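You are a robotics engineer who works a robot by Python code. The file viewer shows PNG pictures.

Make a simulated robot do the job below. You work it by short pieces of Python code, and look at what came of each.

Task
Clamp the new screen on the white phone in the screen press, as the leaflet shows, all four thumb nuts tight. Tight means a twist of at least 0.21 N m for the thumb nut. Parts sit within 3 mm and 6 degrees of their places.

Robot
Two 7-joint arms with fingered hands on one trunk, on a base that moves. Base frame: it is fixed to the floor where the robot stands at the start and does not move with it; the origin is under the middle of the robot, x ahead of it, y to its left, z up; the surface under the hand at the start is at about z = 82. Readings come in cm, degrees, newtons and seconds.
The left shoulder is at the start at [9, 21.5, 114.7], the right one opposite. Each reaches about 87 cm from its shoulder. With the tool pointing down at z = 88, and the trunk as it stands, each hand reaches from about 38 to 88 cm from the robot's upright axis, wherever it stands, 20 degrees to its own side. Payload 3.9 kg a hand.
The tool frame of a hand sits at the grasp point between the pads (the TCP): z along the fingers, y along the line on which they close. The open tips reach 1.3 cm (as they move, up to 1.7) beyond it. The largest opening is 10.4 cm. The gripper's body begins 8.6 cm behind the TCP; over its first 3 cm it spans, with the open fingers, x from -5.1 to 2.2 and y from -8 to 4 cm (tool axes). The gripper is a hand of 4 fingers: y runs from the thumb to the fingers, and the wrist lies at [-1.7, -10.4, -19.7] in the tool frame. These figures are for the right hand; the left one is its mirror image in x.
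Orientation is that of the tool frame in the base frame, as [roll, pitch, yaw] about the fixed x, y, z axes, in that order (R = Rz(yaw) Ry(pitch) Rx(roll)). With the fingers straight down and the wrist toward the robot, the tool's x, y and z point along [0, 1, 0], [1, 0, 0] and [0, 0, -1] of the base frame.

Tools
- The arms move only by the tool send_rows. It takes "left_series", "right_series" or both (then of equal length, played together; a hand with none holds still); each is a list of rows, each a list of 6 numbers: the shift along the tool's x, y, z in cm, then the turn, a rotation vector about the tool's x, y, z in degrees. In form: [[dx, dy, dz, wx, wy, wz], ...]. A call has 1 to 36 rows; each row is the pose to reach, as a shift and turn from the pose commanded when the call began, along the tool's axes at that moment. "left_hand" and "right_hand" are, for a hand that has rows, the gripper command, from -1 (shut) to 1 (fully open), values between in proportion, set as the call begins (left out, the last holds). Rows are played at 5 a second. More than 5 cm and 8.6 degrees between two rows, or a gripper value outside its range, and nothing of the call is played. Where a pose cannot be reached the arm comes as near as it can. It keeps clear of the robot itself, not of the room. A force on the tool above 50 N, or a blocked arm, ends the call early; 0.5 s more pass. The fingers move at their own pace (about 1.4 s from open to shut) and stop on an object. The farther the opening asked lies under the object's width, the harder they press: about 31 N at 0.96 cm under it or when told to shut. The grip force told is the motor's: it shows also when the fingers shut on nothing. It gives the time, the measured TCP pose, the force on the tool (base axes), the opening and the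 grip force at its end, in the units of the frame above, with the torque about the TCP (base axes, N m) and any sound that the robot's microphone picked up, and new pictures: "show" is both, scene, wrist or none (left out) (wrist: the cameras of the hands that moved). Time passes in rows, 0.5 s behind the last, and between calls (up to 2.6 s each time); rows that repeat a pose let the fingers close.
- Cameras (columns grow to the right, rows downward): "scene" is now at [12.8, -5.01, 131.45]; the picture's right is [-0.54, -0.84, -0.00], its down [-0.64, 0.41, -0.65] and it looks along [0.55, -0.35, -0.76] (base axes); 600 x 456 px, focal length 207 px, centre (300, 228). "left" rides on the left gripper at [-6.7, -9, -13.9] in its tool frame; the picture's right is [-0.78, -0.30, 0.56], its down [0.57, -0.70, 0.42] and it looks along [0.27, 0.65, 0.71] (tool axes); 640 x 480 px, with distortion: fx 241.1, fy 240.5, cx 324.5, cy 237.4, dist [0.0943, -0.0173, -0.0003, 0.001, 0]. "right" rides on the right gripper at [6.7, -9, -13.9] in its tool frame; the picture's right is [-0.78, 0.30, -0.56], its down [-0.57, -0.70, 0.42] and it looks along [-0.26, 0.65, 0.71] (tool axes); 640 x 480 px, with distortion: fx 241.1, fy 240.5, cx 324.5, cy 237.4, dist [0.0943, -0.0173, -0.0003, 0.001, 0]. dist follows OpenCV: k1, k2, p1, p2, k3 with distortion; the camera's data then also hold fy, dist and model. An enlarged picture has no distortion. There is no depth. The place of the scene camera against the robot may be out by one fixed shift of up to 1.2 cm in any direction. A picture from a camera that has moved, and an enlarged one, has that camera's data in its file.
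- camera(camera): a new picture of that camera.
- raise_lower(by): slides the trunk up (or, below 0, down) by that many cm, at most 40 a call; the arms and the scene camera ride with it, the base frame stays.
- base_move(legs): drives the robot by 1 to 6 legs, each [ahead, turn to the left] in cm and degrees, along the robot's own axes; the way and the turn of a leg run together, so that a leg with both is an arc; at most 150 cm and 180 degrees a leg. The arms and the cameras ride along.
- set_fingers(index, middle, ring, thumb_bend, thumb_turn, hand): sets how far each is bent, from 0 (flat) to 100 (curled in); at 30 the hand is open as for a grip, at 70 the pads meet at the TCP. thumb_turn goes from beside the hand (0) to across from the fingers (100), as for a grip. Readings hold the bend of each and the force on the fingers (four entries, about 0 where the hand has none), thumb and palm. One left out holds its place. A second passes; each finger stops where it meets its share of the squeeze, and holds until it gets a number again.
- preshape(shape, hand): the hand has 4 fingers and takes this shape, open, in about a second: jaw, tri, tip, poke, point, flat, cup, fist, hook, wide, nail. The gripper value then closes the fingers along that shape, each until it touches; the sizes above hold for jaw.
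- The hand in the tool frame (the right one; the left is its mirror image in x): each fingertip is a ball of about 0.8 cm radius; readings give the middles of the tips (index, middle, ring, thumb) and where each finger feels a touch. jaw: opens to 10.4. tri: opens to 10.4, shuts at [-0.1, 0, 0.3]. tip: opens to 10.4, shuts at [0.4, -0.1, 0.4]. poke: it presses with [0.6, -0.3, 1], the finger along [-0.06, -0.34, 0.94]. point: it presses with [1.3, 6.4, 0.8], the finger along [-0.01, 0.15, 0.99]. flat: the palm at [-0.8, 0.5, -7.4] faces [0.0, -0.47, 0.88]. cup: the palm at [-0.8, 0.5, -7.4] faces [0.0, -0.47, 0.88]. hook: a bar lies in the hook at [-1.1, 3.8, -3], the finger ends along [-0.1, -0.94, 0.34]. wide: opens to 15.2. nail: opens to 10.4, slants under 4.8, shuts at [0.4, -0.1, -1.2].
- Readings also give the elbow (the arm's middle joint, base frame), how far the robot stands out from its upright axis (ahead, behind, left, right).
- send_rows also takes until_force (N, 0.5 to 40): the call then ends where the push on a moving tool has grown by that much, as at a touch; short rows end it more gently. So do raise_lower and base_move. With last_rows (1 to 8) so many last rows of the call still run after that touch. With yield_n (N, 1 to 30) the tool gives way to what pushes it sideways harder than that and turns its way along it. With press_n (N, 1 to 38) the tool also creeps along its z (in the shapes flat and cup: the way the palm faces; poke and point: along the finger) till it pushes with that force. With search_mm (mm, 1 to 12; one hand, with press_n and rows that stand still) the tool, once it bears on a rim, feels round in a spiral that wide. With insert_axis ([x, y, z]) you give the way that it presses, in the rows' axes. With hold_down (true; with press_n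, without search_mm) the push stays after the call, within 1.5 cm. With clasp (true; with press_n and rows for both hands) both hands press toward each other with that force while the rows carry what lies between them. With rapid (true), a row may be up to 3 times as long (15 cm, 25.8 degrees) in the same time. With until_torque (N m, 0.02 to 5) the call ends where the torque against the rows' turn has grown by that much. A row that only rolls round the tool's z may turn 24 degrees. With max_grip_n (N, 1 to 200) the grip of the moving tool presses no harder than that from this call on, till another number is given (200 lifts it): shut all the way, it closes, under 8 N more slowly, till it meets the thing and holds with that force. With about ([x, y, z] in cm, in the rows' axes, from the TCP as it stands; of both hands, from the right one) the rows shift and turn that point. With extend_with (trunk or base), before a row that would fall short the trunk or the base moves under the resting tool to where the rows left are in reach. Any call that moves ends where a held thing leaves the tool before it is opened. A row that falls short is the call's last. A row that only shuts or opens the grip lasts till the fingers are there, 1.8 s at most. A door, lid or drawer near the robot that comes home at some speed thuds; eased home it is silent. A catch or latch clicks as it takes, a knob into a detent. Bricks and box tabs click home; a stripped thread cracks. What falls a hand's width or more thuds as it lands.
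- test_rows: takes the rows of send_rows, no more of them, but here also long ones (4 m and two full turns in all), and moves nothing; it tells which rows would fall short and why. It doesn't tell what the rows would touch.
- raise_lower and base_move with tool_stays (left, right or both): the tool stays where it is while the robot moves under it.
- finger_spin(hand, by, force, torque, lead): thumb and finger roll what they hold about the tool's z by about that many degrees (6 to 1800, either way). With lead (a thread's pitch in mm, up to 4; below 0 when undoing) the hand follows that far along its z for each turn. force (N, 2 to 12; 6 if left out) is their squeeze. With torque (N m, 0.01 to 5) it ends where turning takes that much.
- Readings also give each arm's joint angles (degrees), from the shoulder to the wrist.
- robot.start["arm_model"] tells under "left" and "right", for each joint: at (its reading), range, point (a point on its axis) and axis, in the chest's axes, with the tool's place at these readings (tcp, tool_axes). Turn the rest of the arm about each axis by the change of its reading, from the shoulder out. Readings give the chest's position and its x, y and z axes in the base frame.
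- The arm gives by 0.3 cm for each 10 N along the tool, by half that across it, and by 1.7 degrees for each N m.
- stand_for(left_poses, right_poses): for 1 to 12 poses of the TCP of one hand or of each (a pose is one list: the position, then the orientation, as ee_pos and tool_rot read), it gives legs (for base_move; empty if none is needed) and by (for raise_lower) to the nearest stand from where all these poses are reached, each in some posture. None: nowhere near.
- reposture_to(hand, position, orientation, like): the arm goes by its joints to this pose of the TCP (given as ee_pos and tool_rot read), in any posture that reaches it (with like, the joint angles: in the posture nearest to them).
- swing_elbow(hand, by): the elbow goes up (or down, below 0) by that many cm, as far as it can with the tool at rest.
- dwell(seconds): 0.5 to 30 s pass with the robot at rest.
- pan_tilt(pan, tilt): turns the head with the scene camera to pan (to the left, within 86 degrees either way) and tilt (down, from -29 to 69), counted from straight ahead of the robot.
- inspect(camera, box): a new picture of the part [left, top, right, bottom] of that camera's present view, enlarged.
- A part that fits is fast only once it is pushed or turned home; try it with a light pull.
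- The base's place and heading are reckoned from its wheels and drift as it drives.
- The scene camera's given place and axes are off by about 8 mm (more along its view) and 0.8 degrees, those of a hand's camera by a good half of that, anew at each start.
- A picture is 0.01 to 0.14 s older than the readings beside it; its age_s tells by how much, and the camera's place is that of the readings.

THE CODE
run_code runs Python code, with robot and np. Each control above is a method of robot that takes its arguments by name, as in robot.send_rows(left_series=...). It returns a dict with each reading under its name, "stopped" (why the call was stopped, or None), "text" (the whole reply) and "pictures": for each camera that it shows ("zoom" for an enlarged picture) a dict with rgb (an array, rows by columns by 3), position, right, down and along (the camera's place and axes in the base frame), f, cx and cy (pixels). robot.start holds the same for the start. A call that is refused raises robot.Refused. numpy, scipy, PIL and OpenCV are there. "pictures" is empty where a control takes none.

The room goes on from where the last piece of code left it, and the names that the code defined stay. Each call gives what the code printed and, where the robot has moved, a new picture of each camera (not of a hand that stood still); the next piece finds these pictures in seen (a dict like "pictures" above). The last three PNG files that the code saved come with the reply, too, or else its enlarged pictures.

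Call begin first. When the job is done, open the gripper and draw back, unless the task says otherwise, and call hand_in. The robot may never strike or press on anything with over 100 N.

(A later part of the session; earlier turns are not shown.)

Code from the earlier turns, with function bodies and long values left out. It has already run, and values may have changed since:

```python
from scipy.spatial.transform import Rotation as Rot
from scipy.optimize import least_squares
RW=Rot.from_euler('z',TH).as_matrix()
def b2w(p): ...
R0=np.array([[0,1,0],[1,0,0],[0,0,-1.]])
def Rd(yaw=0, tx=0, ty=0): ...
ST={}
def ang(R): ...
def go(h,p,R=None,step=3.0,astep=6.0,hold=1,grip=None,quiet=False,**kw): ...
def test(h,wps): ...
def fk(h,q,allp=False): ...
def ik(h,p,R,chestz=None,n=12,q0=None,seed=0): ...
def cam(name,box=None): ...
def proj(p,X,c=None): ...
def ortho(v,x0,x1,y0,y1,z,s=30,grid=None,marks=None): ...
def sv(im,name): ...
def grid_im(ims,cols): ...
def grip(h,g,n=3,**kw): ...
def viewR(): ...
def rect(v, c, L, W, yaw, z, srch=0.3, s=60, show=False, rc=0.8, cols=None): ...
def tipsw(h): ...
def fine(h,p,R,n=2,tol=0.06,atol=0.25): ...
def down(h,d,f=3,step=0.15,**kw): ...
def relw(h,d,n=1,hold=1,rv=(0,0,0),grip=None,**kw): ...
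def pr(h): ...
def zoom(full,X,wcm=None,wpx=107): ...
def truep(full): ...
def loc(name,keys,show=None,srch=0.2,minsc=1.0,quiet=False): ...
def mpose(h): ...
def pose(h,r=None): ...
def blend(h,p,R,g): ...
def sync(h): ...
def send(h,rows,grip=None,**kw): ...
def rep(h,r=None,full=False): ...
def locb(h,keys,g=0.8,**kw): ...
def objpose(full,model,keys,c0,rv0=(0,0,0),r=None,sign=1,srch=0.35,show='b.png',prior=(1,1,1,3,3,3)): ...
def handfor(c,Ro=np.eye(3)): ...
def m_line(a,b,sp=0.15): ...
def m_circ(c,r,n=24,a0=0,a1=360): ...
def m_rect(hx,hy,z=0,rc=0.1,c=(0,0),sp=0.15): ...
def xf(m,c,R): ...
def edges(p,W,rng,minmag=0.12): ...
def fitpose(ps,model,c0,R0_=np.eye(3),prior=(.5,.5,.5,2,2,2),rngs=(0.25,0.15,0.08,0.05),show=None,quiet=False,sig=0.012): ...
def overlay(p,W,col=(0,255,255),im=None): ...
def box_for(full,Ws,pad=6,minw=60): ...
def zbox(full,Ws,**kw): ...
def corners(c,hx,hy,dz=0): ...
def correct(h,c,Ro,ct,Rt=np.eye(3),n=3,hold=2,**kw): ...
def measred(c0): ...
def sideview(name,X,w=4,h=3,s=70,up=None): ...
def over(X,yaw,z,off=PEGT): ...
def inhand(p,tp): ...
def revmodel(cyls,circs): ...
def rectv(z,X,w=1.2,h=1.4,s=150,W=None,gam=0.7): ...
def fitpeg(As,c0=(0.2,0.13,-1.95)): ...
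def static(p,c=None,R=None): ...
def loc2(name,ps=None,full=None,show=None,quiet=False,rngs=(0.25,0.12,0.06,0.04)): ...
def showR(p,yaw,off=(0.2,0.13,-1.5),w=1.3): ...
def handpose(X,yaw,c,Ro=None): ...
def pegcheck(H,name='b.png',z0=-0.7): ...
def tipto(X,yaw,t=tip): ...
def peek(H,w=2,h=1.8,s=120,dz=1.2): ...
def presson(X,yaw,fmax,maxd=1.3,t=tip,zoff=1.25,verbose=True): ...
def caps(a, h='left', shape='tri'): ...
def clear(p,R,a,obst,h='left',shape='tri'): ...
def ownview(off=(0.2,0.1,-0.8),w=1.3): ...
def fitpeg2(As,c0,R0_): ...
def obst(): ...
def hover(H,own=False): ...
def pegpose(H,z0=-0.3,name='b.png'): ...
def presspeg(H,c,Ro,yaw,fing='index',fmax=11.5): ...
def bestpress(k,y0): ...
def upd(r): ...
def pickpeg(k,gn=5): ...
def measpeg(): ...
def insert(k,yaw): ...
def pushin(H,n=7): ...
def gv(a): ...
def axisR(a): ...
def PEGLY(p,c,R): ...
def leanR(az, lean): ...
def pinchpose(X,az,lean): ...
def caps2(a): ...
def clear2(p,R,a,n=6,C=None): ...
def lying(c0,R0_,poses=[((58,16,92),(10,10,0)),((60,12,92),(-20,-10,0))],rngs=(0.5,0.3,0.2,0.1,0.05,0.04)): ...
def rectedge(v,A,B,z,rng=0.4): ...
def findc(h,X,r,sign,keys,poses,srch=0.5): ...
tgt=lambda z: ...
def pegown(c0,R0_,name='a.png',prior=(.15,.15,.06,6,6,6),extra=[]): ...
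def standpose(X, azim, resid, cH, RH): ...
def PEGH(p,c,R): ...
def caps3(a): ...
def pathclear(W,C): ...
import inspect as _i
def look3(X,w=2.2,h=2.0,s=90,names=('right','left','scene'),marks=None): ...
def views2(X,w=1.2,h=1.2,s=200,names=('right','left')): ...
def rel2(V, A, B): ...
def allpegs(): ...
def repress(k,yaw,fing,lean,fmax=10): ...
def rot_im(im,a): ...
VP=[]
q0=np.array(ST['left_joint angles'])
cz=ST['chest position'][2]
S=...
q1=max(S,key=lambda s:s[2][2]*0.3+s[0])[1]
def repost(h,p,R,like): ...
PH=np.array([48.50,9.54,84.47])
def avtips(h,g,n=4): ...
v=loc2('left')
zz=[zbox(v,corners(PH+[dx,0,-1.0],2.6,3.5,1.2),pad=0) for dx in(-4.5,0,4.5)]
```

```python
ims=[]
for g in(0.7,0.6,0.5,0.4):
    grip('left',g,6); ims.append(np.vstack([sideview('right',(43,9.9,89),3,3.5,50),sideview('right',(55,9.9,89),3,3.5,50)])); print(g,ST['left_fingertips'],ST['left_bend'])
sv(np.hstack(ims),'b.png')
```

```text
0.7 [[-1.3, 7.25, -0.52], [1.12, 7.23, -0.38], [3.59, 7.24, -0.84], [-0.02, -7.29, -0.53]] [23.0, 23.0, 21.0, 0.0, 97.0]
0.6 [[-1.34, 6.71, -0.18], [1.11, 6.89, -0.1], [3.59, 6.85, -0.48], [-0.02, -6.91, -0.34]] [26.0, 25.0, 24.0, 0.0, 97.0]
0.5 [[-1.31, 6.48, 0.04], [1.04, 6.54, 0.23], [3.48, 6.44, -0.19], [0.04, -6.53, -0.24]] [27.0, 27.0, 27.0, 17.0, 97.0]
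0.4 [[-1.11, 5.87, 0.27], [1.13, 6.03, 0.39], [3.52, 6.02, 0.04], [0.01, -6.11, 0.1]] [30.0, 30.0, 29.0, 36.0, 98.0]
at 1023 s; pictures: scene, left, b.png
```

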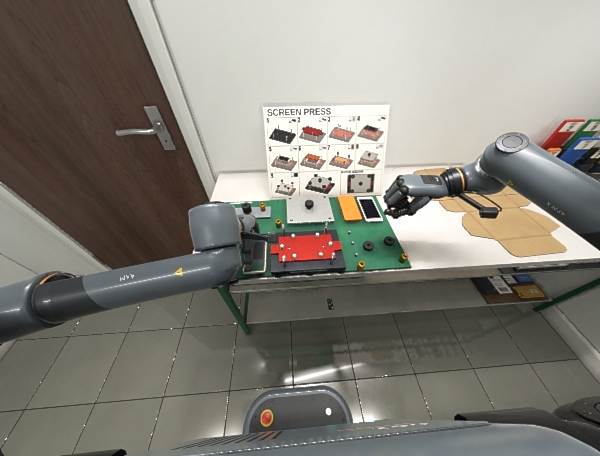

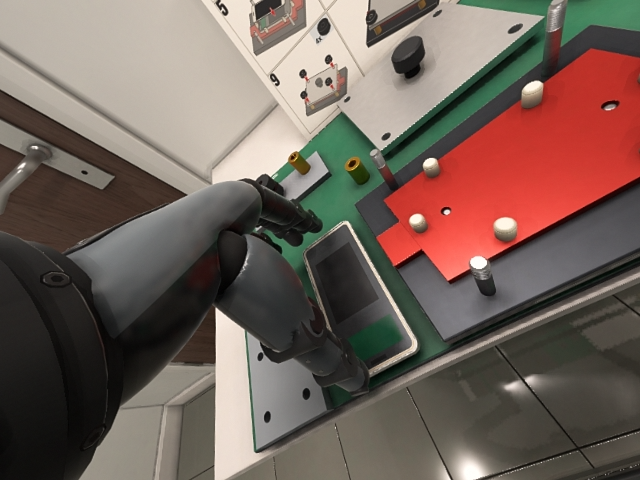

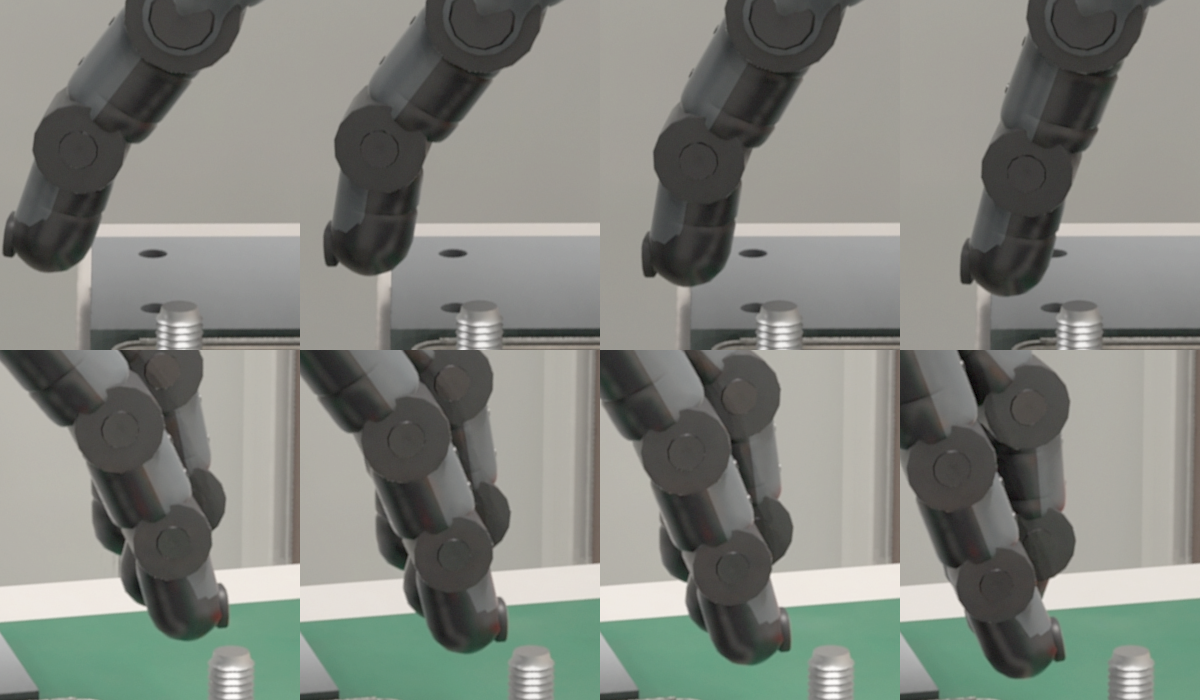

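```python
grip('left',0.8,5)
go('left',(48.5,9.95,85.2),Rd(0,-1,0),quiet=True,step=0.6,until_force=3)
v=loc2('left'); blend('left',*v['true'],0.9)
r=go('left',(48.5,9.95,83.78),Rd(0,-1,0),step=0.2,until_force=2.5)
v=loc2('left'); blend('left',*v['true'],0.9)
zz=[zbox(v,corners(PH+[dx,0,-1.0],2.6,3.5,2.5),pad=0) for dx in(-5.5,0,5.5)]
sv(ortho(zz,40,57,4.5,15.5,84.3,40,1),'a.png')
sv(np.hstack([sideview('right',(41.5,9.9,85),3,3,70),sideview('right',(55.3,9.5,85),3,3,70)]),'b.png')
```

```text
loc2 left adj [-0.06  0.08  0.07 -0.06  0.06 -0.08] inl 633 / 1117 [48.58  9.87 85.25] [ 0.28 -0.97  0.01]
left: est=[48.49  9.95 83.78] p=[48.39  9.98 83.72] ang=[-0.1 -1.   0.2] F=[ 0.64 -0.49 -0.3 ] T=[ 0.01 -0.03  0.03] open=13.68 grip=0.0
  loc2 left adj [-0.1   0.04  0.09 -0.09  0.11 -0.04] inl 620 / 1093 [48.47  9.96 83.84] [-0.33 -0.94  0.04]
at 1028 s; pictures: scene, left, a.png, b.png
```

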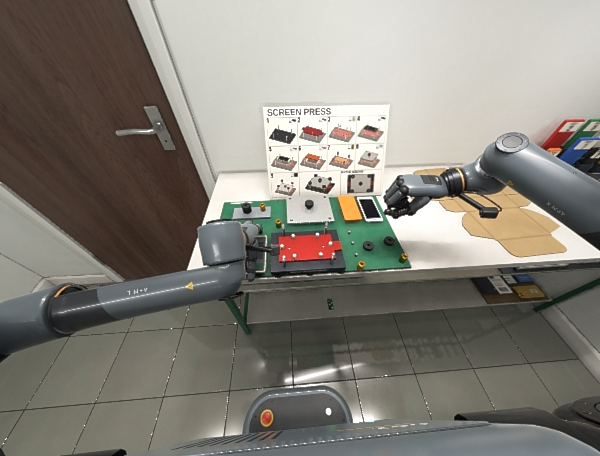

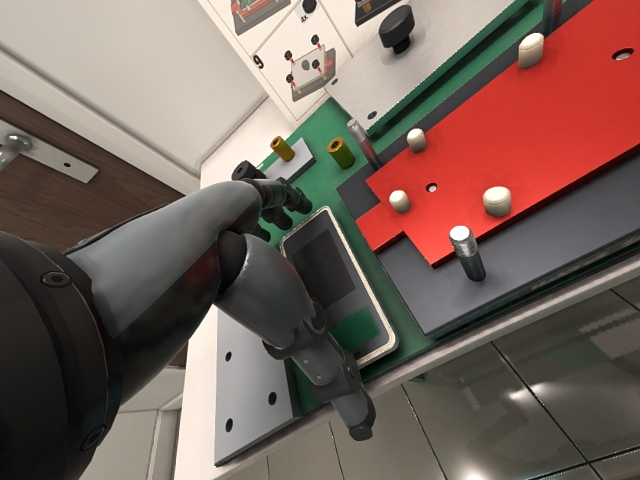

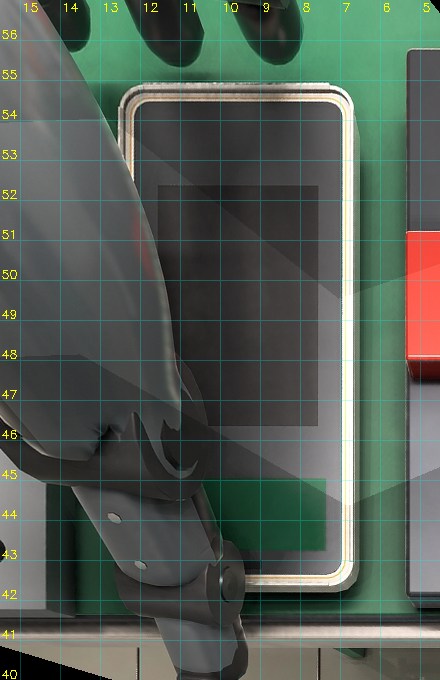

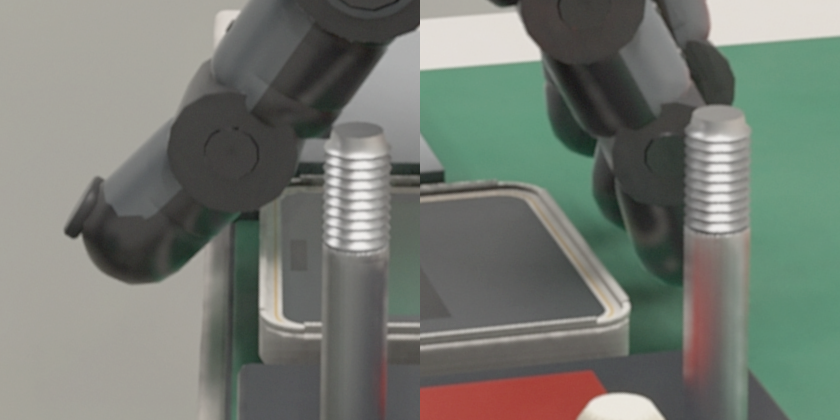

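```python
go('left',(48.5,9.95,83.77),Rd(0,-1,0),quiet=True)
r=grip('left',0.68,5,max_grip_n=12); print(ST.get('left_touch'),ST['left_finger forces'],ST['left_mean force'])
r=grip('left',0.47,8,max_grip_n=12); rep('left',r,True)
sv(np.hstack([sideview('right',(41.9,9.9,85),3,3,70),sideview('right',(55.3,9.5,85),3,3,70)]),'b.png')
```

```text
None [0.2, 0.0, 0.1, 0.1, 0.1, 0.1] [-0.15, 0.07, -0.02]
left: est=[48.49  9.94 83.76] p=[48.52  9.9  83.8 ] ang=[ 0.3 -1.2  0. ] F=[-0.28 -0.88  2.3 ] T=[-0.01  0.01  0.05] open=12.48 grip=12.2
   q=[40.1, 59.1, -64.2, 134.5, 21.9, -83.0, 82.8] elbow=[ 24.38  43.91 101.85] chestz=112.32
   ff=[6.2, 3.5, 0.1, 0.0, 9.5, 0.0] bend=[25.0, 25.0, 27.0, 2.0, 97.0] tips=[[-1.2, 6.78, -0.33], [1.16, 6.91, -0.03], [3.5, 6.38, -0.11], [0.09, -6.92, -0.34]]
   left_mean force: [0.06, -0.22, 1.43] | left_touch: [[-1.34, 6.32, -0.53], [1.04, 6.26, -0.04], -, [0.05, -6.06, -0.67]] | right_mean force: [-0.14, 0.09, -0.01]
at 1033 s; pictures: scene, left, b.png
```

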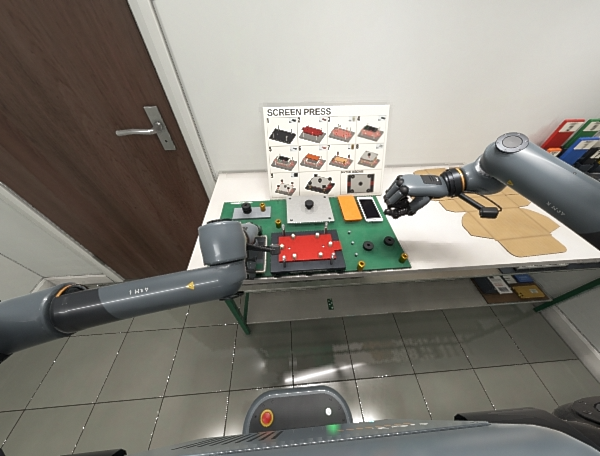

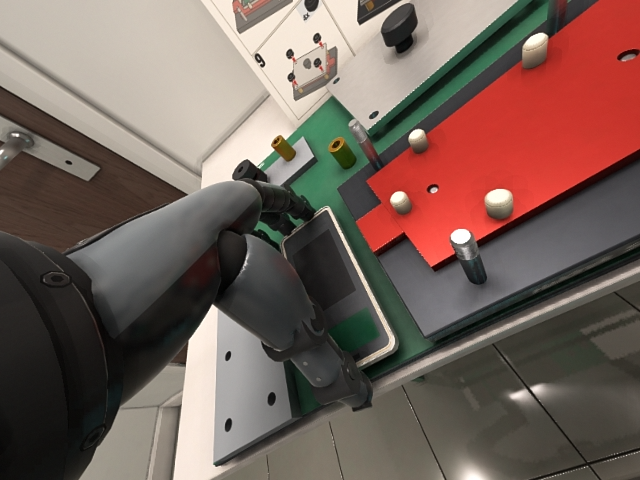

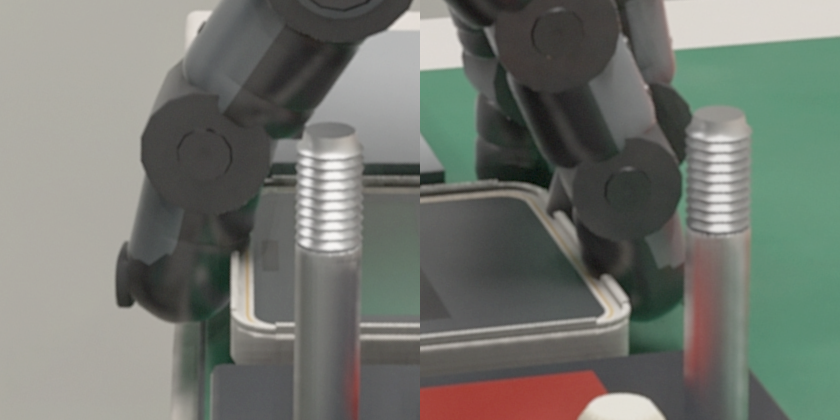

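```python
allz=[z for v_,zz_ in VP for z in zz_]
out={}
for nm,(hx,hy,c0) in dict(bat=(3.0,2.0,(49.3,9.53,84.47)),grn=(0.92,2.2,(44.08,9.56,84.47)),glue=(6.03,2.675,(48.5,9.55,84.47))).items():
    c,Ro=fitpose(allz,lambda p,c,R:m_rect(hx,hy,0,0.1 if nm!='glue' else 0.7),c0,prior=(.2,.2,.2,.01,.01,2),rngs=(0.12,0.06,0.04)); out[nm]=c
```

```text
  fit [49.32  9.56 84.36] rot [-0.   -0.    0.07] inl 946 / 989 sd [0.   0.   0.01 0.01 0.01 0.04]
  fit [44.11  9.55 84.31] rot [-0.    0.    0.11] inl 308 / 452 sd [0.   0.   0.01 0.01 0.01 0.09]
  fit [48.54  9.49 84.54] rot [-0.   -0.    0.05] inl 845 / 1291 sd [0.   0.   0.01 0.01 0.01 0.02]
at 1033 s; pictures: none, as the robot has not moved
```

```python
PHM=np.vstack([m_rect(3.0,2.0,0.64,0.1,(0.82,0)),m_rect(0.92,2.2,0.62,0.1,(-4.39,0))])
def Rz(a): return Rot.from_euler('z',a,degrees=True).as_matrix()
def objpose(h,model,c0,Ro0,hx=6.2,hy=2.9,full=None,show=None,prior=(.3,.3,.3,3,3,3),rngs=(0.25,0.12,0.06,0.04),quiet=True):
    full=full or cam(h)
    zz=[zbox(full,corners(np.zeros(3),hx/3+.3,hy+.3,0.9)@Ro0.T+c0+Ro0@[dx,0,0],pad=0) for dx in(-hx*2/3,0,hx*2/3)]
    c,Ro=fitpose(zz,model,c0,Ro0,prior=prior,rngs=rngs,show=show,quiet=quiet); return c,Ro,full
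def inh(h,model,cI,RI,**kw):
    # in-hand pose (hand-level axes: A = R@R0.T)
    full=cam(h); p,R=truep(dict(full,adj=np.zeros(6))) if 'truep' in globals() else pose(h); A=R@R0.T
    full['adj']=np.zeros(6)
    c,Ro,_=objpose(h,model,p+A@cI,A@RI,full=full,**kw)
    return A.T@(c-p),A.T@Ro
p,R=pose('left'); A=R@R0.T; cI=A.T@(np.array([48.5,9.55,83.72])-p); RI=A.T
def pr(c,R): print('   ',c.round(3),Rot.from_matrix(R).as_rotvec(degrees=True).round(2))
pr(cI,RI); cI,RI=inh('left',PHM,cI,RI); pr(cI,RI)
r=relw('left',(0,0,0.6),6,2); rep('left',r)
for i in range(3):
    cI,RI=inh('left',PHM,cI,RI,show='a.png'); pr(cI,RI); upd(robot.dwell(seconds=2)); print(ST.get('left_touch'),ST['left_finger forces'],ST['left_mean force'])
```

```text
    [ 0.   -0.39 -0.04] [-0.01  1.   -0.03]
    [ 0.11 -0.35 -0.33] [-0.51 -0.16 -0.78]
left: est=[48.49  9.93 84.35] p=[48.48  9.86 84.2 ] ang=[ 0.3 -1.   0.1] F=[ 0.4 -0.7 -0.8] T=[-0.    0.01  0.05] open=12.49 grip=12.5
   left_mean force: [0.18, 0.08, -0.88] | left_touch: [[-1.24, 6.18, -0.4], [1.06, 6.26, -0.1], -, [0.03, -6.11, -0.63]] | right_mean force: [-0.35, -0.2, 0.3]
    [ 0.11 -0.32 -0.4 ] [ 0.73 -0.3  -0.99]
[[-1.27, 6.21, -0.46], [1.09, 6.26, -0.19], None, [0.03, -6.03, -0.61]] [5.6, 3.6, 0.0, 0.0, 9.1, 0.1] [-0.2, 0.0, -0.78]
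    [ 0.11 -0.33 -0.41] [ 0.87 -0.41 -0.85]
[[-1.19, 6.2, -0.28], [1.1, 6.3, -0.14], None, [-0.12, -6.22, -0.53]] [5.2, 3.6, 0.0, 0.0, 8.7, 0.1] [0.02, -0.03, -0.85]
    [ 0.09 -0.35 -0.47] [ 1.17 -0.32 -0.56]
[[-1.28, 6.17, -0.32], [1.1, 6.27, -0.13], None, [-0.05, -6.23, -0.59]] [5.2, 3.7, 0.0, 0.0, 8.8, 0.0] [0.27, 0.23, -0.79]
at 1040 s; pictures: scene, left, a.png
```

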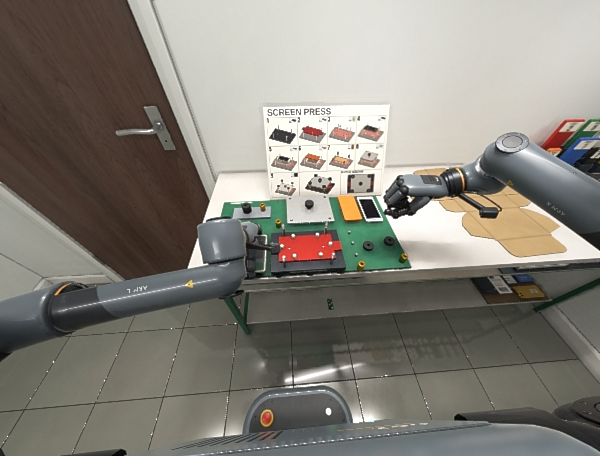

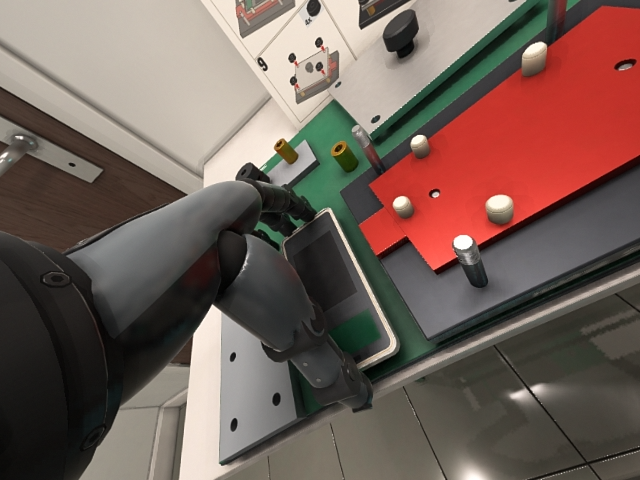

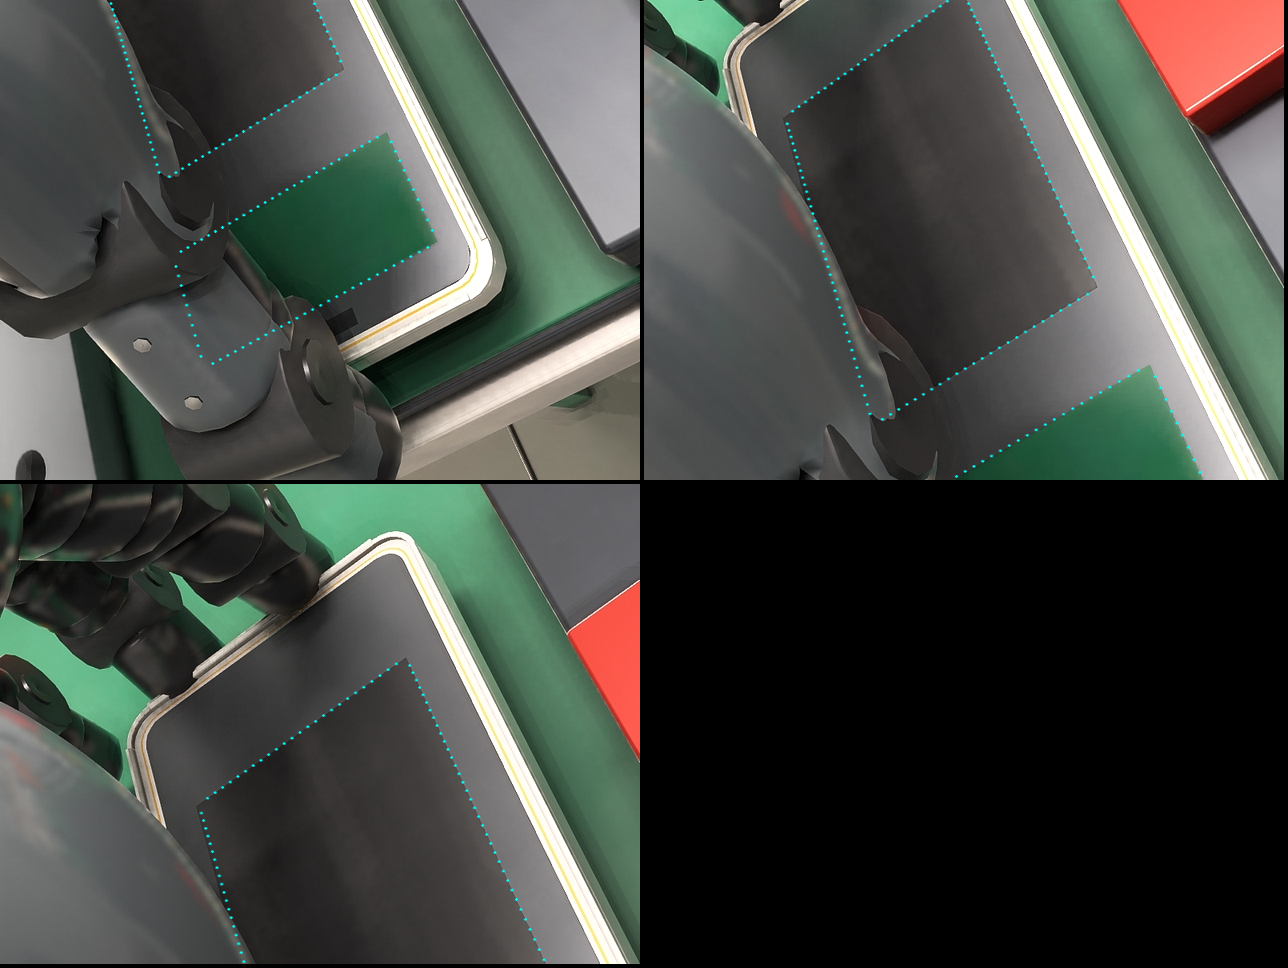

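```python
c,Ro=fitpose(zz,PHM,(48.5,9.55,83.72),prior=(.3,.3,.3,3,3,3),rngs=(0.25,0.12,0.06,0.04))
for i in range(4):
    cI,RI=inh('left',PHM,cI,RI); print(ST['clock'],end=''); pr(cI,RI); upd(robot.dwell(seconds=2.5))
print(ST.get('left_touch'),ST['left_finger forces'],ST['left_mean force'])
sv(np.hstack([sideview('right',(41.9,9.9,85),3,3,70),sideview('right',(55.3,9.5,85),3,3,70)]),'b.png')
```

```text
fit [48.69  9.61 83.44] rot [-0.69 -1.38 -0.53] inl 256 / 290 sd [0.02 0.01 0.03 0.2  0.16 0.07]
1040.3    [ 0.03 -0.33 -0.4 ] [ 0.78  0.09 -0.79]
1042.8    [ 0.09 -0.31 -0.45] [ 1.56 -0.26 -0.88]
1045.3    [ 0.06 -0.33 -0.44] [ 1.33  0.3  -0.83]
1047.8    [-0.01 -0.32 -0.37] [ 5.89  2.1  -0.61]
[[-1.27, 6.34, 0.08], [1.1, 6.3, -0.02], None, [-0.08, -6.14, -0.6]] [6.2, 5.7, 0.0, 0.0, 11.7, 0.0] [-0.06, -0.11, 0.72]
at 1050 s; pictures: scene, left, b.png
```

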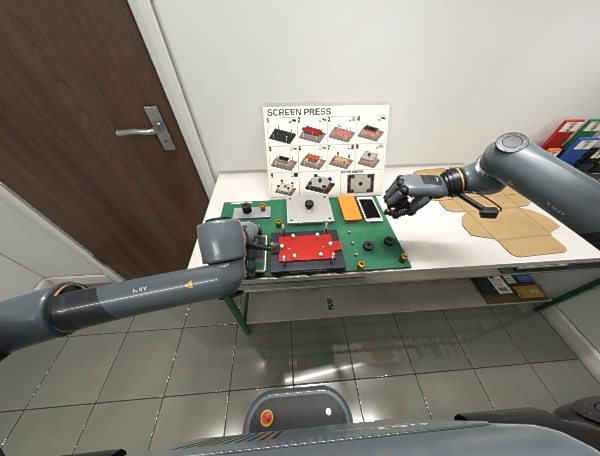

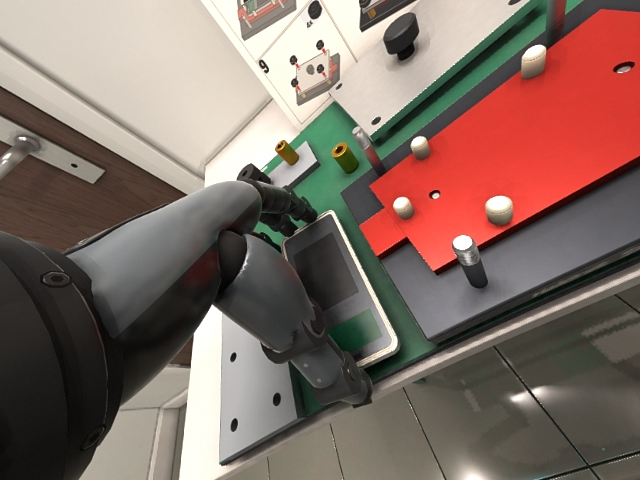

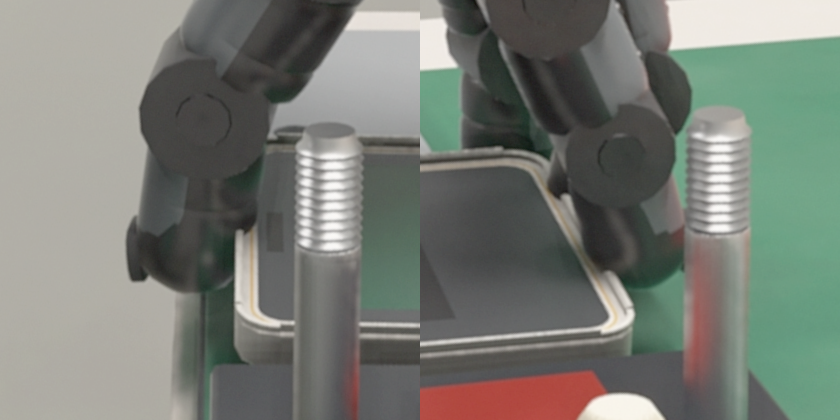

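```python
r=relw('left',(0,0,-0.25),3,0,until_force=2.5)
grip('left',0.68,3); grip('left',0.8,3); rep('left')
VQ=[]
v=loc2('left'); blend('left',*v['true'],0.9)
for p,a in [((48.5,10,88),(0,0,0)),((52,13,93),(0,10,0)),((46,14,91),(-35,5,0)),((50,8,90),(0,-10,0))]:
    go('left',p,Rd(*a),quiet=True,step=2)
    v=loc2('left'); blend('left',*v['true'],0.8)
    VQ.append([zbox(v,corners(PH+[dx,dy,-0.8],2.4,1.9,1.0),pad=0) for dx in(-4.3,0,4.3) for dy in(-1.6,1.6)])
sv(np.hstack([ortho(zz,41.5,55.5,6,13.3,84.3,42,1) for zz in VQ]),'a.png')
```

```text
left: est=[48.5   9.92 84.1 ] p=[48.7   9.8  84.23] ang=[ 0.3 -1.3  0.1] F=[-0.55  0.53  0.2 ] T=[0.02 0.01 0.01] open=13.6 grip=0.1
  loc2 left adj [-0.03  0.02  0.12 -0.08  0.06 -0.12] inl 575 / 1107 [48.56  9.9  84.13] [ 0.16 -1.09 -0.04]
  loc2 left adj [-0.01  0.02  0.14 -0.1   0.05 -0.03] inl 608 / 922 [48.47 10.07 88.05] [-0.21 -0.3  -0.04]
  loc2 left adj [0.06 0.01 0.02 0.03 0.1  0.08] inl 523 / 1022 [51.89 12.88 93.06] [ 0.22 10.13  0.18]
  loc2 left adj [-0.11 -0.15  0.15 -0.03  0.08 -0.01] inl 735 / 1213 [46.02 14.06 90.97] [-34.99   4.89   0.16]
  loc2 left adj [ 0.04  0.11 -0.01 -0.08  0.09 -0.07] inl 615 / 895 [50.08  8.   89.99] [ 0.3  -9.91 -0.14]
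at 1060 s; pictures: scene, left, a.png
```

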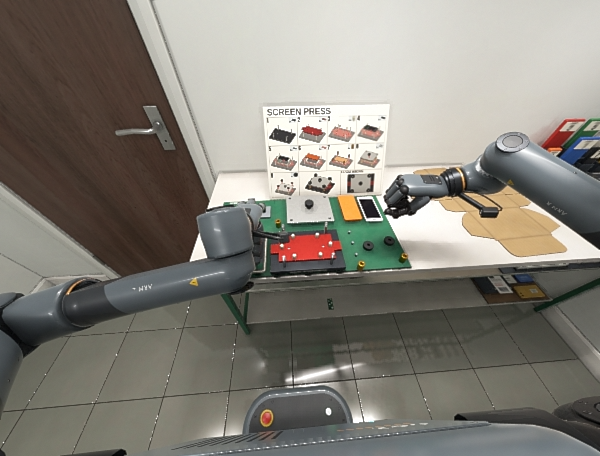

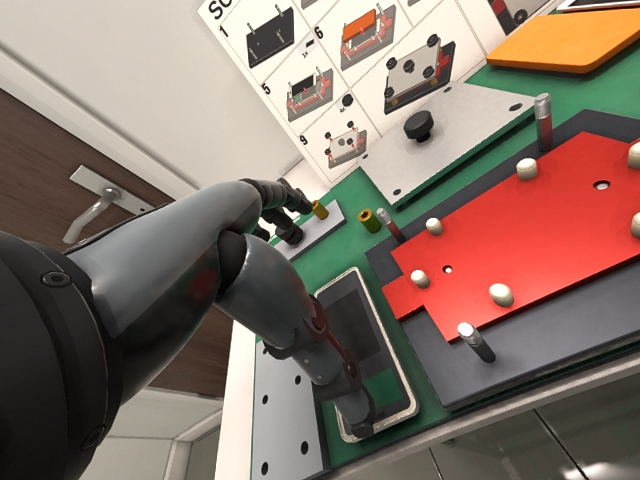

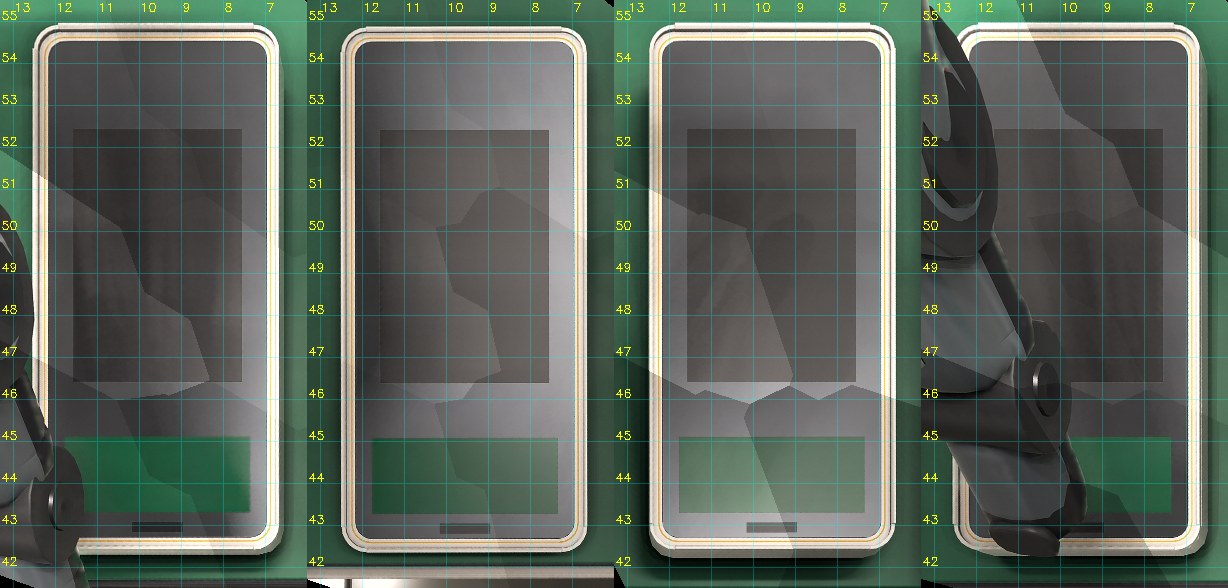

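```python
def fitrect(ps,c0,hx,hy,rc=0.1,yaw=0,rngs=(0.1,0.05,0.03),fix=None):
    x=np.r_[c0,hx,hy,yaw]; x0=x.copy()
    m0=m_rect(hx,hy,0,rc)
    def W(x):
        m=m0.copy(); m[:,0]*=x[3]/hx; m[:,1]*=x[4]/hy; return xf(m,x[:3],Rz(x[5]))
    pri=np.array([.3,.3,.3,.2,.2,3.])
    if fix is not None: pri[fix]=0.001
    for rng in rngs:
        E=[edges(p,W(x),rng) for p in ps]; s_=max(0.012,rng/5)
        def f(x,raw=False):
            w=W(x); e=np.concatenate([((proj(p,w[E_[0],:3])-E_[1])*E_[2]).sum(1)/E_[3] for p,E_ in zip(ps,E) if E_ is not None and len(E_[0])])
            if raw: return e
            e=e/s_; return np.r_[np.sign(e)*np.sqrt(np.log1p(e**2))*0.5,(x-x0)/pri]
        x=least_squares(f,x).x
    e=f(x,True); print('  rect',[round(float(a),3) for a in x],'inl',int((abs(e)<0.02).sum()),'/',len(e)); return x
allz=[z for zz_ in VQ for z in zz_]
b=fitrect(allz,(49.4,9.58,84.3),3.0,2.0); g_=fitrect(allz,(44.2,9.58,84.3),0.9,2.2); 
fl=fitrect(allz,(48.6,9.58,84.3),5.92,2.6,0.6,rngs=(0.05,0.03))
v=loc2('right'); sv(np.hstack([rectv(zbox(v,corners(np.array([x_,6.7,83.4]),1,1,1.5),pad=0,minw=30),(x_,6.65,84.3),1.2,1.0,220,W=np.vstack([m_line((x_-.5,6.68,z_),(x_+.5,6.68,z_),0.1) for z_ in(84.0,84.3,84.6)])) for x_ in(42.8,54.6)]),'a.png')
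```

```text
rect [49.417, 9.556, 84.315, 3.007, 2.007, 0.016] inl 1197 / 1281
  rect [44.188, 9.544, 84.363, 0.902, 2.208, 0.051] inl 555 / 573
  rect [48.615, 9.557, 84.306, 5.917, 2.609, 0.019] inl 1337 / 1414
  loc2 right adj [ 0.04  0.05  0.02 -0.2   0.13 -0.13] inl 879 / 1309 [ 50.95 -25.04  94.97] [ 79.73 -29.68  -0.01]
at 1060 s; pictures: a.png
```

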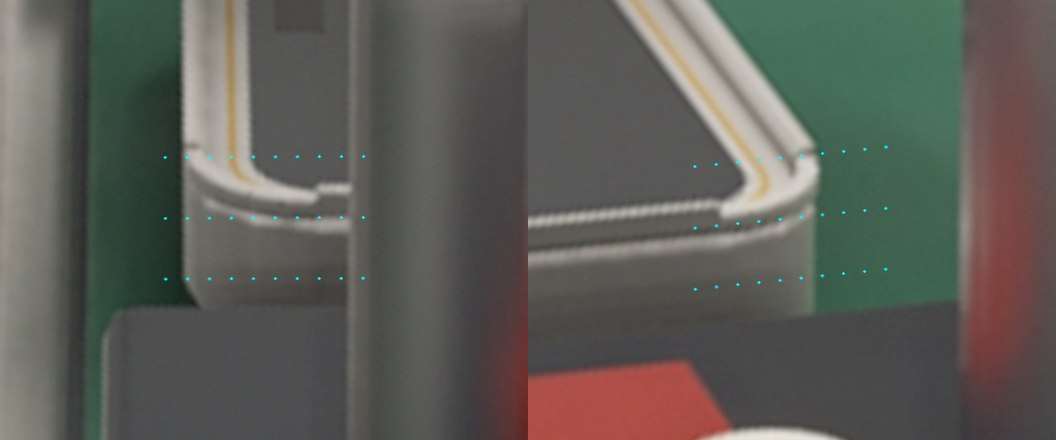

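```python
PHM=np.vstack([m_rect(3.005,2.005,0.6,0.1,(0.80,0)),m_rect(0.9,2.205,0.62,0.1,(-4.425,0)),m_rect(5.917,2.609,0.59,0.6)])
PH0=np.array([48.615,9.556,83.72]); RWIDE=Rd(0,-0.5,7)
def widepick(c,gn=9,z=83.58,dy=0.33):
    P=np.array([c[0],c[1]+dy,z])
    go('left',P+[0,0,4],RWIDE,quiet=True,step=2,grip=0.8)
    v=loc2('left',quiet=True); blend('left',*v['true'],0.9)
    go('left',P+[0,0,1.0],RWIDE,quiet=True,step=0.6,until_force=3)
    v=loc2('left',quiet=True); blend('left',*v['true'],0.9)
    r=go('left',P,RWIDE,step=0.2,until_force=2.5,quiet=True)
    v=loc2('left',quiet=True); print('  at',v['true'][0],ang(v['true'][1])); blend('left',*v['true'],0.9)
    r=grip('left',0.68,4,max_grip_n=gn); print('  ',ST.get('left_touch'),ST['left_mean force'])
    r=grip('left',0.5,6,max_grip_n=gn); print('  ',ST.get('left_touch'),ST['left_finger forces'],ST['left_mean force'],ST['left_fingertips'])
    p,R=pose('left'); A=R@R0.T; return A.T@(c-p),A.T
cI,RI=widepick(PH0); pr(cI,RI); cI,RI=inh('left',PHM,cI,RI); pr(cI,RI)
r=relw('left',(0,0,0.6),3,1)
for i in range(8):
    cI,RI=inh('left',PHM,cI,RI); print(ST['clock'],ST.get('left_touch'),ST['left_finger forces'],end=''); pr(cI,RI); upd(robot.dwell(seconds=2.5))
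sv(np.hstack([sideview('right',(41.9,9.9,85),3,3,70),sideview('right',(55.3,9.5,85),3,3,70)]),'b.png')
```

```text
at [48.67  9.86 83.53] [ 0.17 -0.31  6.65]
   [[-1.35, 6.05, -0.7], [1.1, 6.17, -0.04], None, [-0.07, -6.36, -0.75]] [0.03, 0.02, 1.39]
   [[-1.45, 6.23, -0.71], [1.12, 6.26, -0.07], None, [-0.07, -6.22, -0.76]] [9.8, 4.1, 0.0, 0.1, 14.9, 0.0] [-1.07, 0.35, 3.3] [[-1.33, 6.9, -0.18], [1.07, 6.82, 0.03], [3.46, 5.74, 0.08], [-0.02, -6.78, -0.26]]
    [-0.06 -0.28  0.22] [-6.68  0.32 -0.15]
    [ 0.01 -0.28 -0.  ] [-6.48  0.69 -0.39]
1068.1 [[-1.35, 6.26, -0.5], [1.13, 6.26, -0.15], None, [-0.11, -6.04, -0.71]] [9.0, 4.6, 0.0, 0.0, 14.0, 0.1]    [ 0.05 -0.24 -0.13] [-1.52  1.21 -0.51]
1070.6 [[-1.3, 6.16, -0.34], [1.07, 6.34, -0.13], None, [-0.05, -6.13, -0.7]] [9.6, 3.7, 0.0, 0.0, 13.0, 0.0]    [ 0.02 -0.2  -0.15] [-1.1   1.13 -0.94]
1073.1 [[-1.32, 6.2, -0.44], [1.13, 6.31, -0.11], None, [0.03, -6.1, -0.71]] [10.9, 4.1, 0.0, 0.0, 14.7, 0.0]    [ 0.04 -0.19 -0.15] [-1.03  1.08 -1.03]
1075.6 [[-1.28, 6.31, -0.42], [1.12, 6.32, -0.07], None, [-0.11, -6.11, -0.65]] [10.6, 3.5, 0.1, 0.0, 13.6, 0.1]    [ 0.05 -0.24 -0.17] [-0.47  0.99 -0.52]
1078.1 [[-1.34, 6.23, -0.36], [1.09, 6.19, -0.16], None, [0.03, -6.22, -0.65]] [9.4, 3.0, 0.0, 0.0, 11.2, 0.0]    [-0.06 -0.21 -0.21] [-1.    0.86 -0.83]
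1080.6 [[-1.32, 6.27, -0.36], [1.05, 6.32, 0.06], None, [-0.01, -6.2, -0.61]] [8.5, 3.3, 0.1, 0.0, 11.2, 0.0]    [ 0.01 -0.23 -0.23] [-1.43  0.96 -0.82]
1083.1 [[-1.29, 6.33, -0.42], [1.13, 6.26, 0.01], None, [-0.14, -6.08, -0.51]] [9.5, 4.0, 0.1, 0.0, 13.7, 0.0]    [ 0.04 -0.25 -0.26] [-2.06  0.62 -0.7 ]
1085.6 [[-1.35, 6.29, -0.38], [1.06, 6.16, 0.02], None, [-0.03, -6.21, -0.34]] [7.9, 2.9, 0.1, 0.0, 9.3, 0.0]    [-0.01 -0.23 -0.32] [-2.78  0.4  -0.97]
at 1088 s; pictures: scene, left, b.png
```

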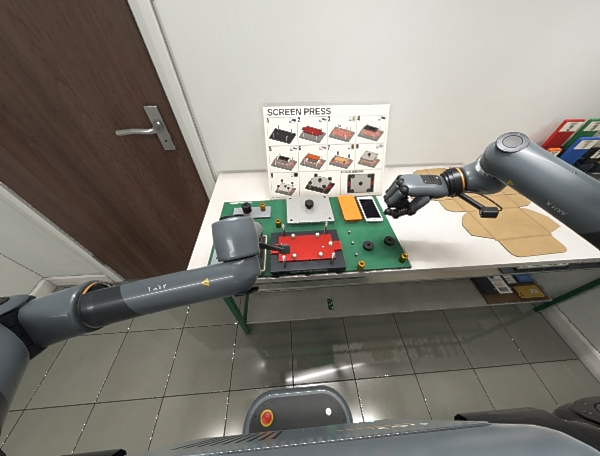

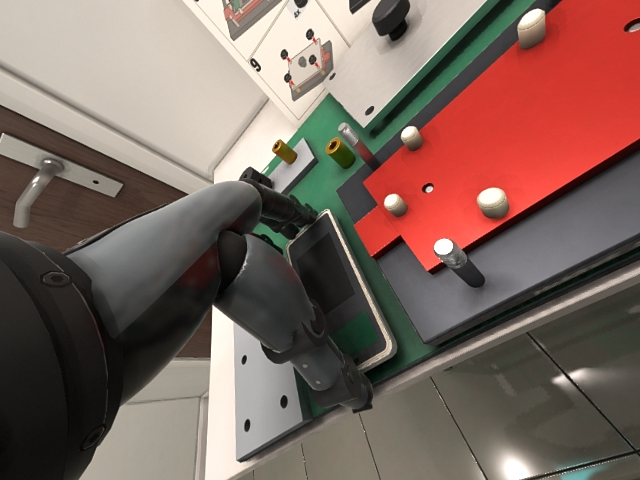

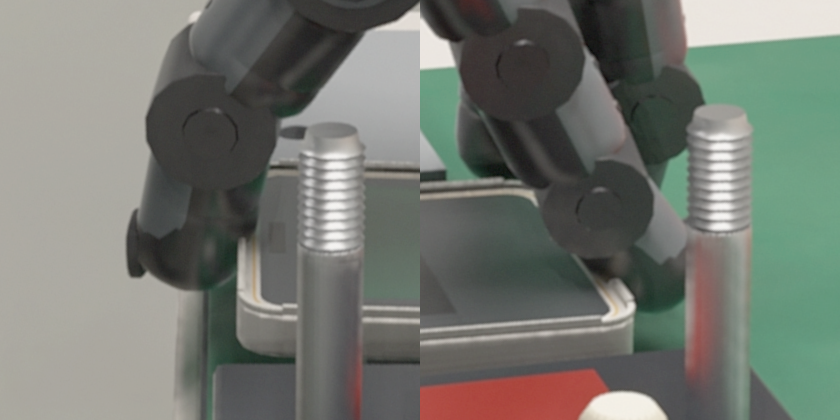

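```python
r=relw('left',(0,0,-0.35),2,0)
grip('left',0.68,2); grip('left',0.8,3); rep('left')
relw('left',(0,0,3),3,1)
v=loc2('left'); blend('left',*v['true'],0.9)
PH0,RP0,_=objpose('left',PHM,PH0,np.eye(3),full=v,prior=(.3,.3,.05,.3,.3,3),quiet=False)
```

```text
left: est=[48.66  9.85 83.78] p=[48.76  9.71 84.16] ang=[ 0.42 -1.39  6.4 ] F=[-0.2 -0.3  0.5] T=[-0.01 -0.03 -0.02] open=13.66 grip=0.1
  loc2 left adj [-0.03 -0.03 -0.08 -0.05  0.08 -0.03] inl 646 / 1071 [48.56  9.83 86.92] [ 0.31 -0.49  6.93]
  fit [48.67  9.6  83.7 ] rot [ 0.02  0.05 -0.72] inl 637 / 651 sd [0.01 0.01 0.01 0.09 0.07 0.04]
at 1093 s; pictures: scene, left, 3178_zoom.png, 3179_zoom.png, 3180_zoom.png
```

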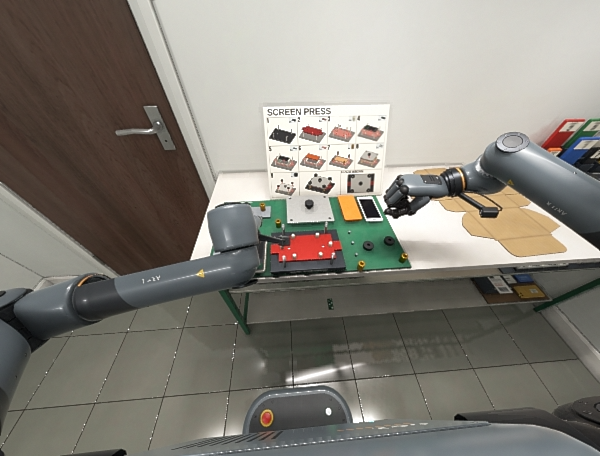

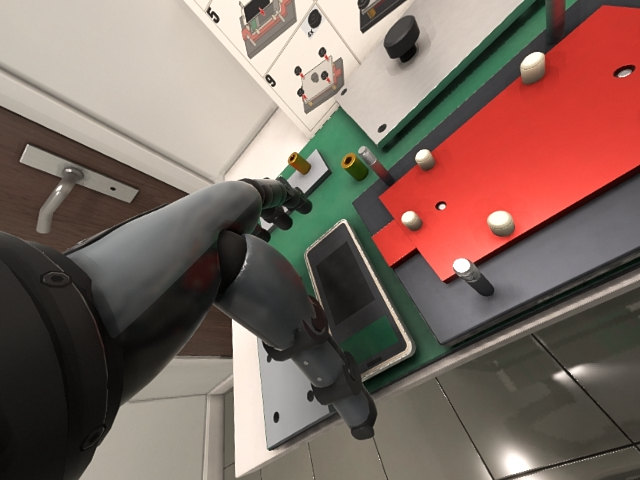

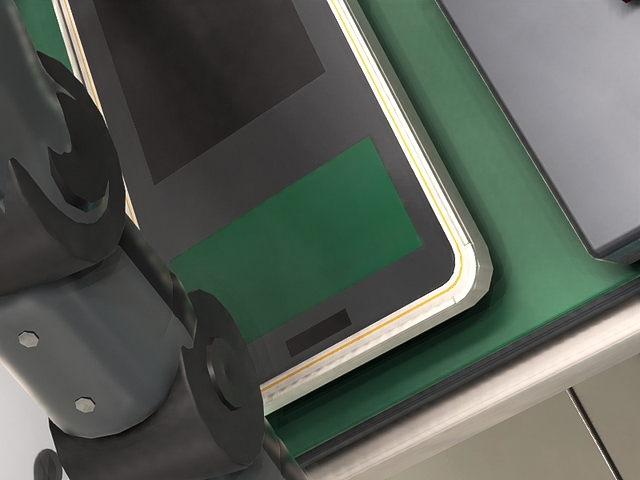

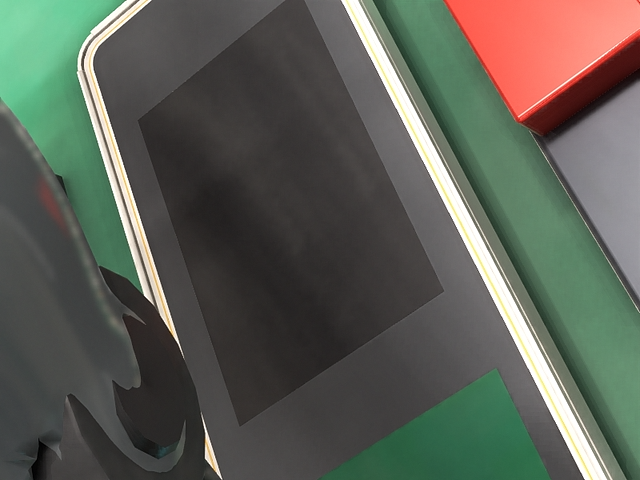

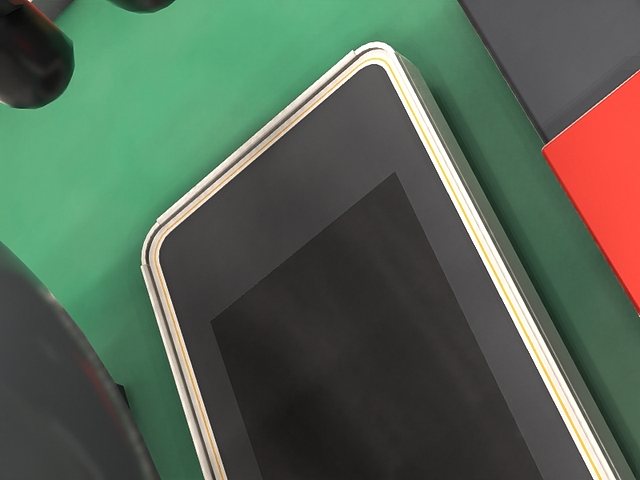

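```python
RWIDE=Rd(-0.7,-0.5,5)
cI,RI=widepick(PH0,gn=6,z=83.62); cI,RI=inh('left',PHM,cI,RI); pr(cI,RI)
r=relw('left',(0,0,0.6),3,1)
for i in range(7):
    cI,RI=inh('left',PHM,cI,RI); print(ST['clock'],ST.get('left_touch'),ST['left_finger forces'],end=''); pr(cI,RI); upd(robot.dwell(seconds=2.5))
sv(np.hstack([sideview('right',(41.9,9.9,85),3,3,70),sideview('right',(55.3,9.5,85),3,3,70)]),'b.png')
r=relw('left',(0,0,-0.35),2,0)
grip('left',0.68,2); grip('left',0.8,3); rep('left')
relw('left',(0,0,3),3,1)
v=loc2('left'); blend('left',*v['true'],0.9)
PH0,RP0,_=objpose('left',PHM,PH0,np.eye(3),full=v,prior=(.3,.3,.05,.3,.3,3),quiet=False)
```

```text
at [48.67  9.95 83.56] [-0.73 -0.81  5.  ]
   [[-1.4, 6.25, -0.81], None, None, [-0.16, -6.15, -0.84]] [-0.34, 0.11, 0.11]
   [[-1.39, 6.32, -0.72], None, None, [0.0, -6.06, -0.92]] [3.2, 0.1, 0.0, 0.0, 3.5, 0.0] [-0.09, 0.22, 1.24] [[-1.41, 6.93, -0.47], [1.08, 7.17, -0.29], [3.51, 6.65, -0.29], [-0.01, -6.96, -0.23]]
    [ 0.07 -0.32  0.08] [-4.94  0.72 -0.26]
1101.1 [[-1.29, 6.22, -0.63], None, None, [0.04, -6.22, -0.27]] [2.1, 0.0, 0.0, 0.0, 1.9, 0.0]    [ 0.32 -0.31 -0.36] [-4.8  -1.57 -0.6 ]
1103.6 [[-1.26, 6.17, -0.61], None, None, [0.04, -6.21, -0.26]] [3.1, 0.3, 0.0, 0.1, 3.3, 0.0]    [-0.   -0.34 -0.25] [-8.   -0.89 -0.86]
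1106.1 [[-1.3, 6.19, -0.63], None, None, [0.0, -6.2, -0.34]] [2.9, 0.2, 0.1, 0.1, 3.2, 0.0]    [-0.04 -0.31 -0.3 ] [-6.5  -1.07 -0.87]
1108.6 [[-1.33, 6.17, -0.63], [1.07, 6.18, -0.26], None, [-0.02, -6.14, -0.31]] [3.1, 0.5, 0.0, 0.0, 3.7, 0.1]    [-0.02 -0.31 -0.32] [-5.61 -1.31 -0.73]
1111.1 [[-1.31, 6.28, -0.47], [1.11, 6.12, -0.18], None, [0.03, -6.18, -0.22]] [2.4, 1.1, 0.0, 0.0, 3.9, 0.0]    [-0.01 -0.32 -0.36] [-5.02 -1.05 -0.64]
1113.6 [[-1.3, 6.16, -0.51], [1.08, 6.15, -0.27], None, [0.0, -6.21, -0.26]] [2.0, 1.4, 0.1, 0.1, 3.6, 0.1]    [ 0.02 -0.32 -0.37] [-4.89 -1.05 -0.58]
1116.1 [[-1.33, 6.18, -0.5], [1.12, 6.24, -0.09], None, [0.12, -6.12, -0.34]] [3.3, 2.7, 0.0, 0.1, 6.0, 0.0]    [ 0.05 -0.3  -0.37] [-6.15 -0.44 -0.87]
left: est=[48.67  9.93 83.83] p=[48.62  9.81 83.98] ang=[-0.63 -0.7   5.  ] F=[ 0.43 -0.25  0.  ] T=[-0.01  0.01  0.  ] open=13.6 grip=0.0
  loc2 left adj [-0.07  0.01 -0.07 -0.07  0.09  0.01] inl 630 / 1089 [48.69  9.98 86.89] [-0.77 -0.63  4.94]
  fit [48.76  9.63 83.71] rot [ 0.04  0.05 -1.53] inl 632 / 657 sd [0.01 0.01 0.01 0.09 0.08 0.04]
at 1123 s; pictures: scene, b.png
```

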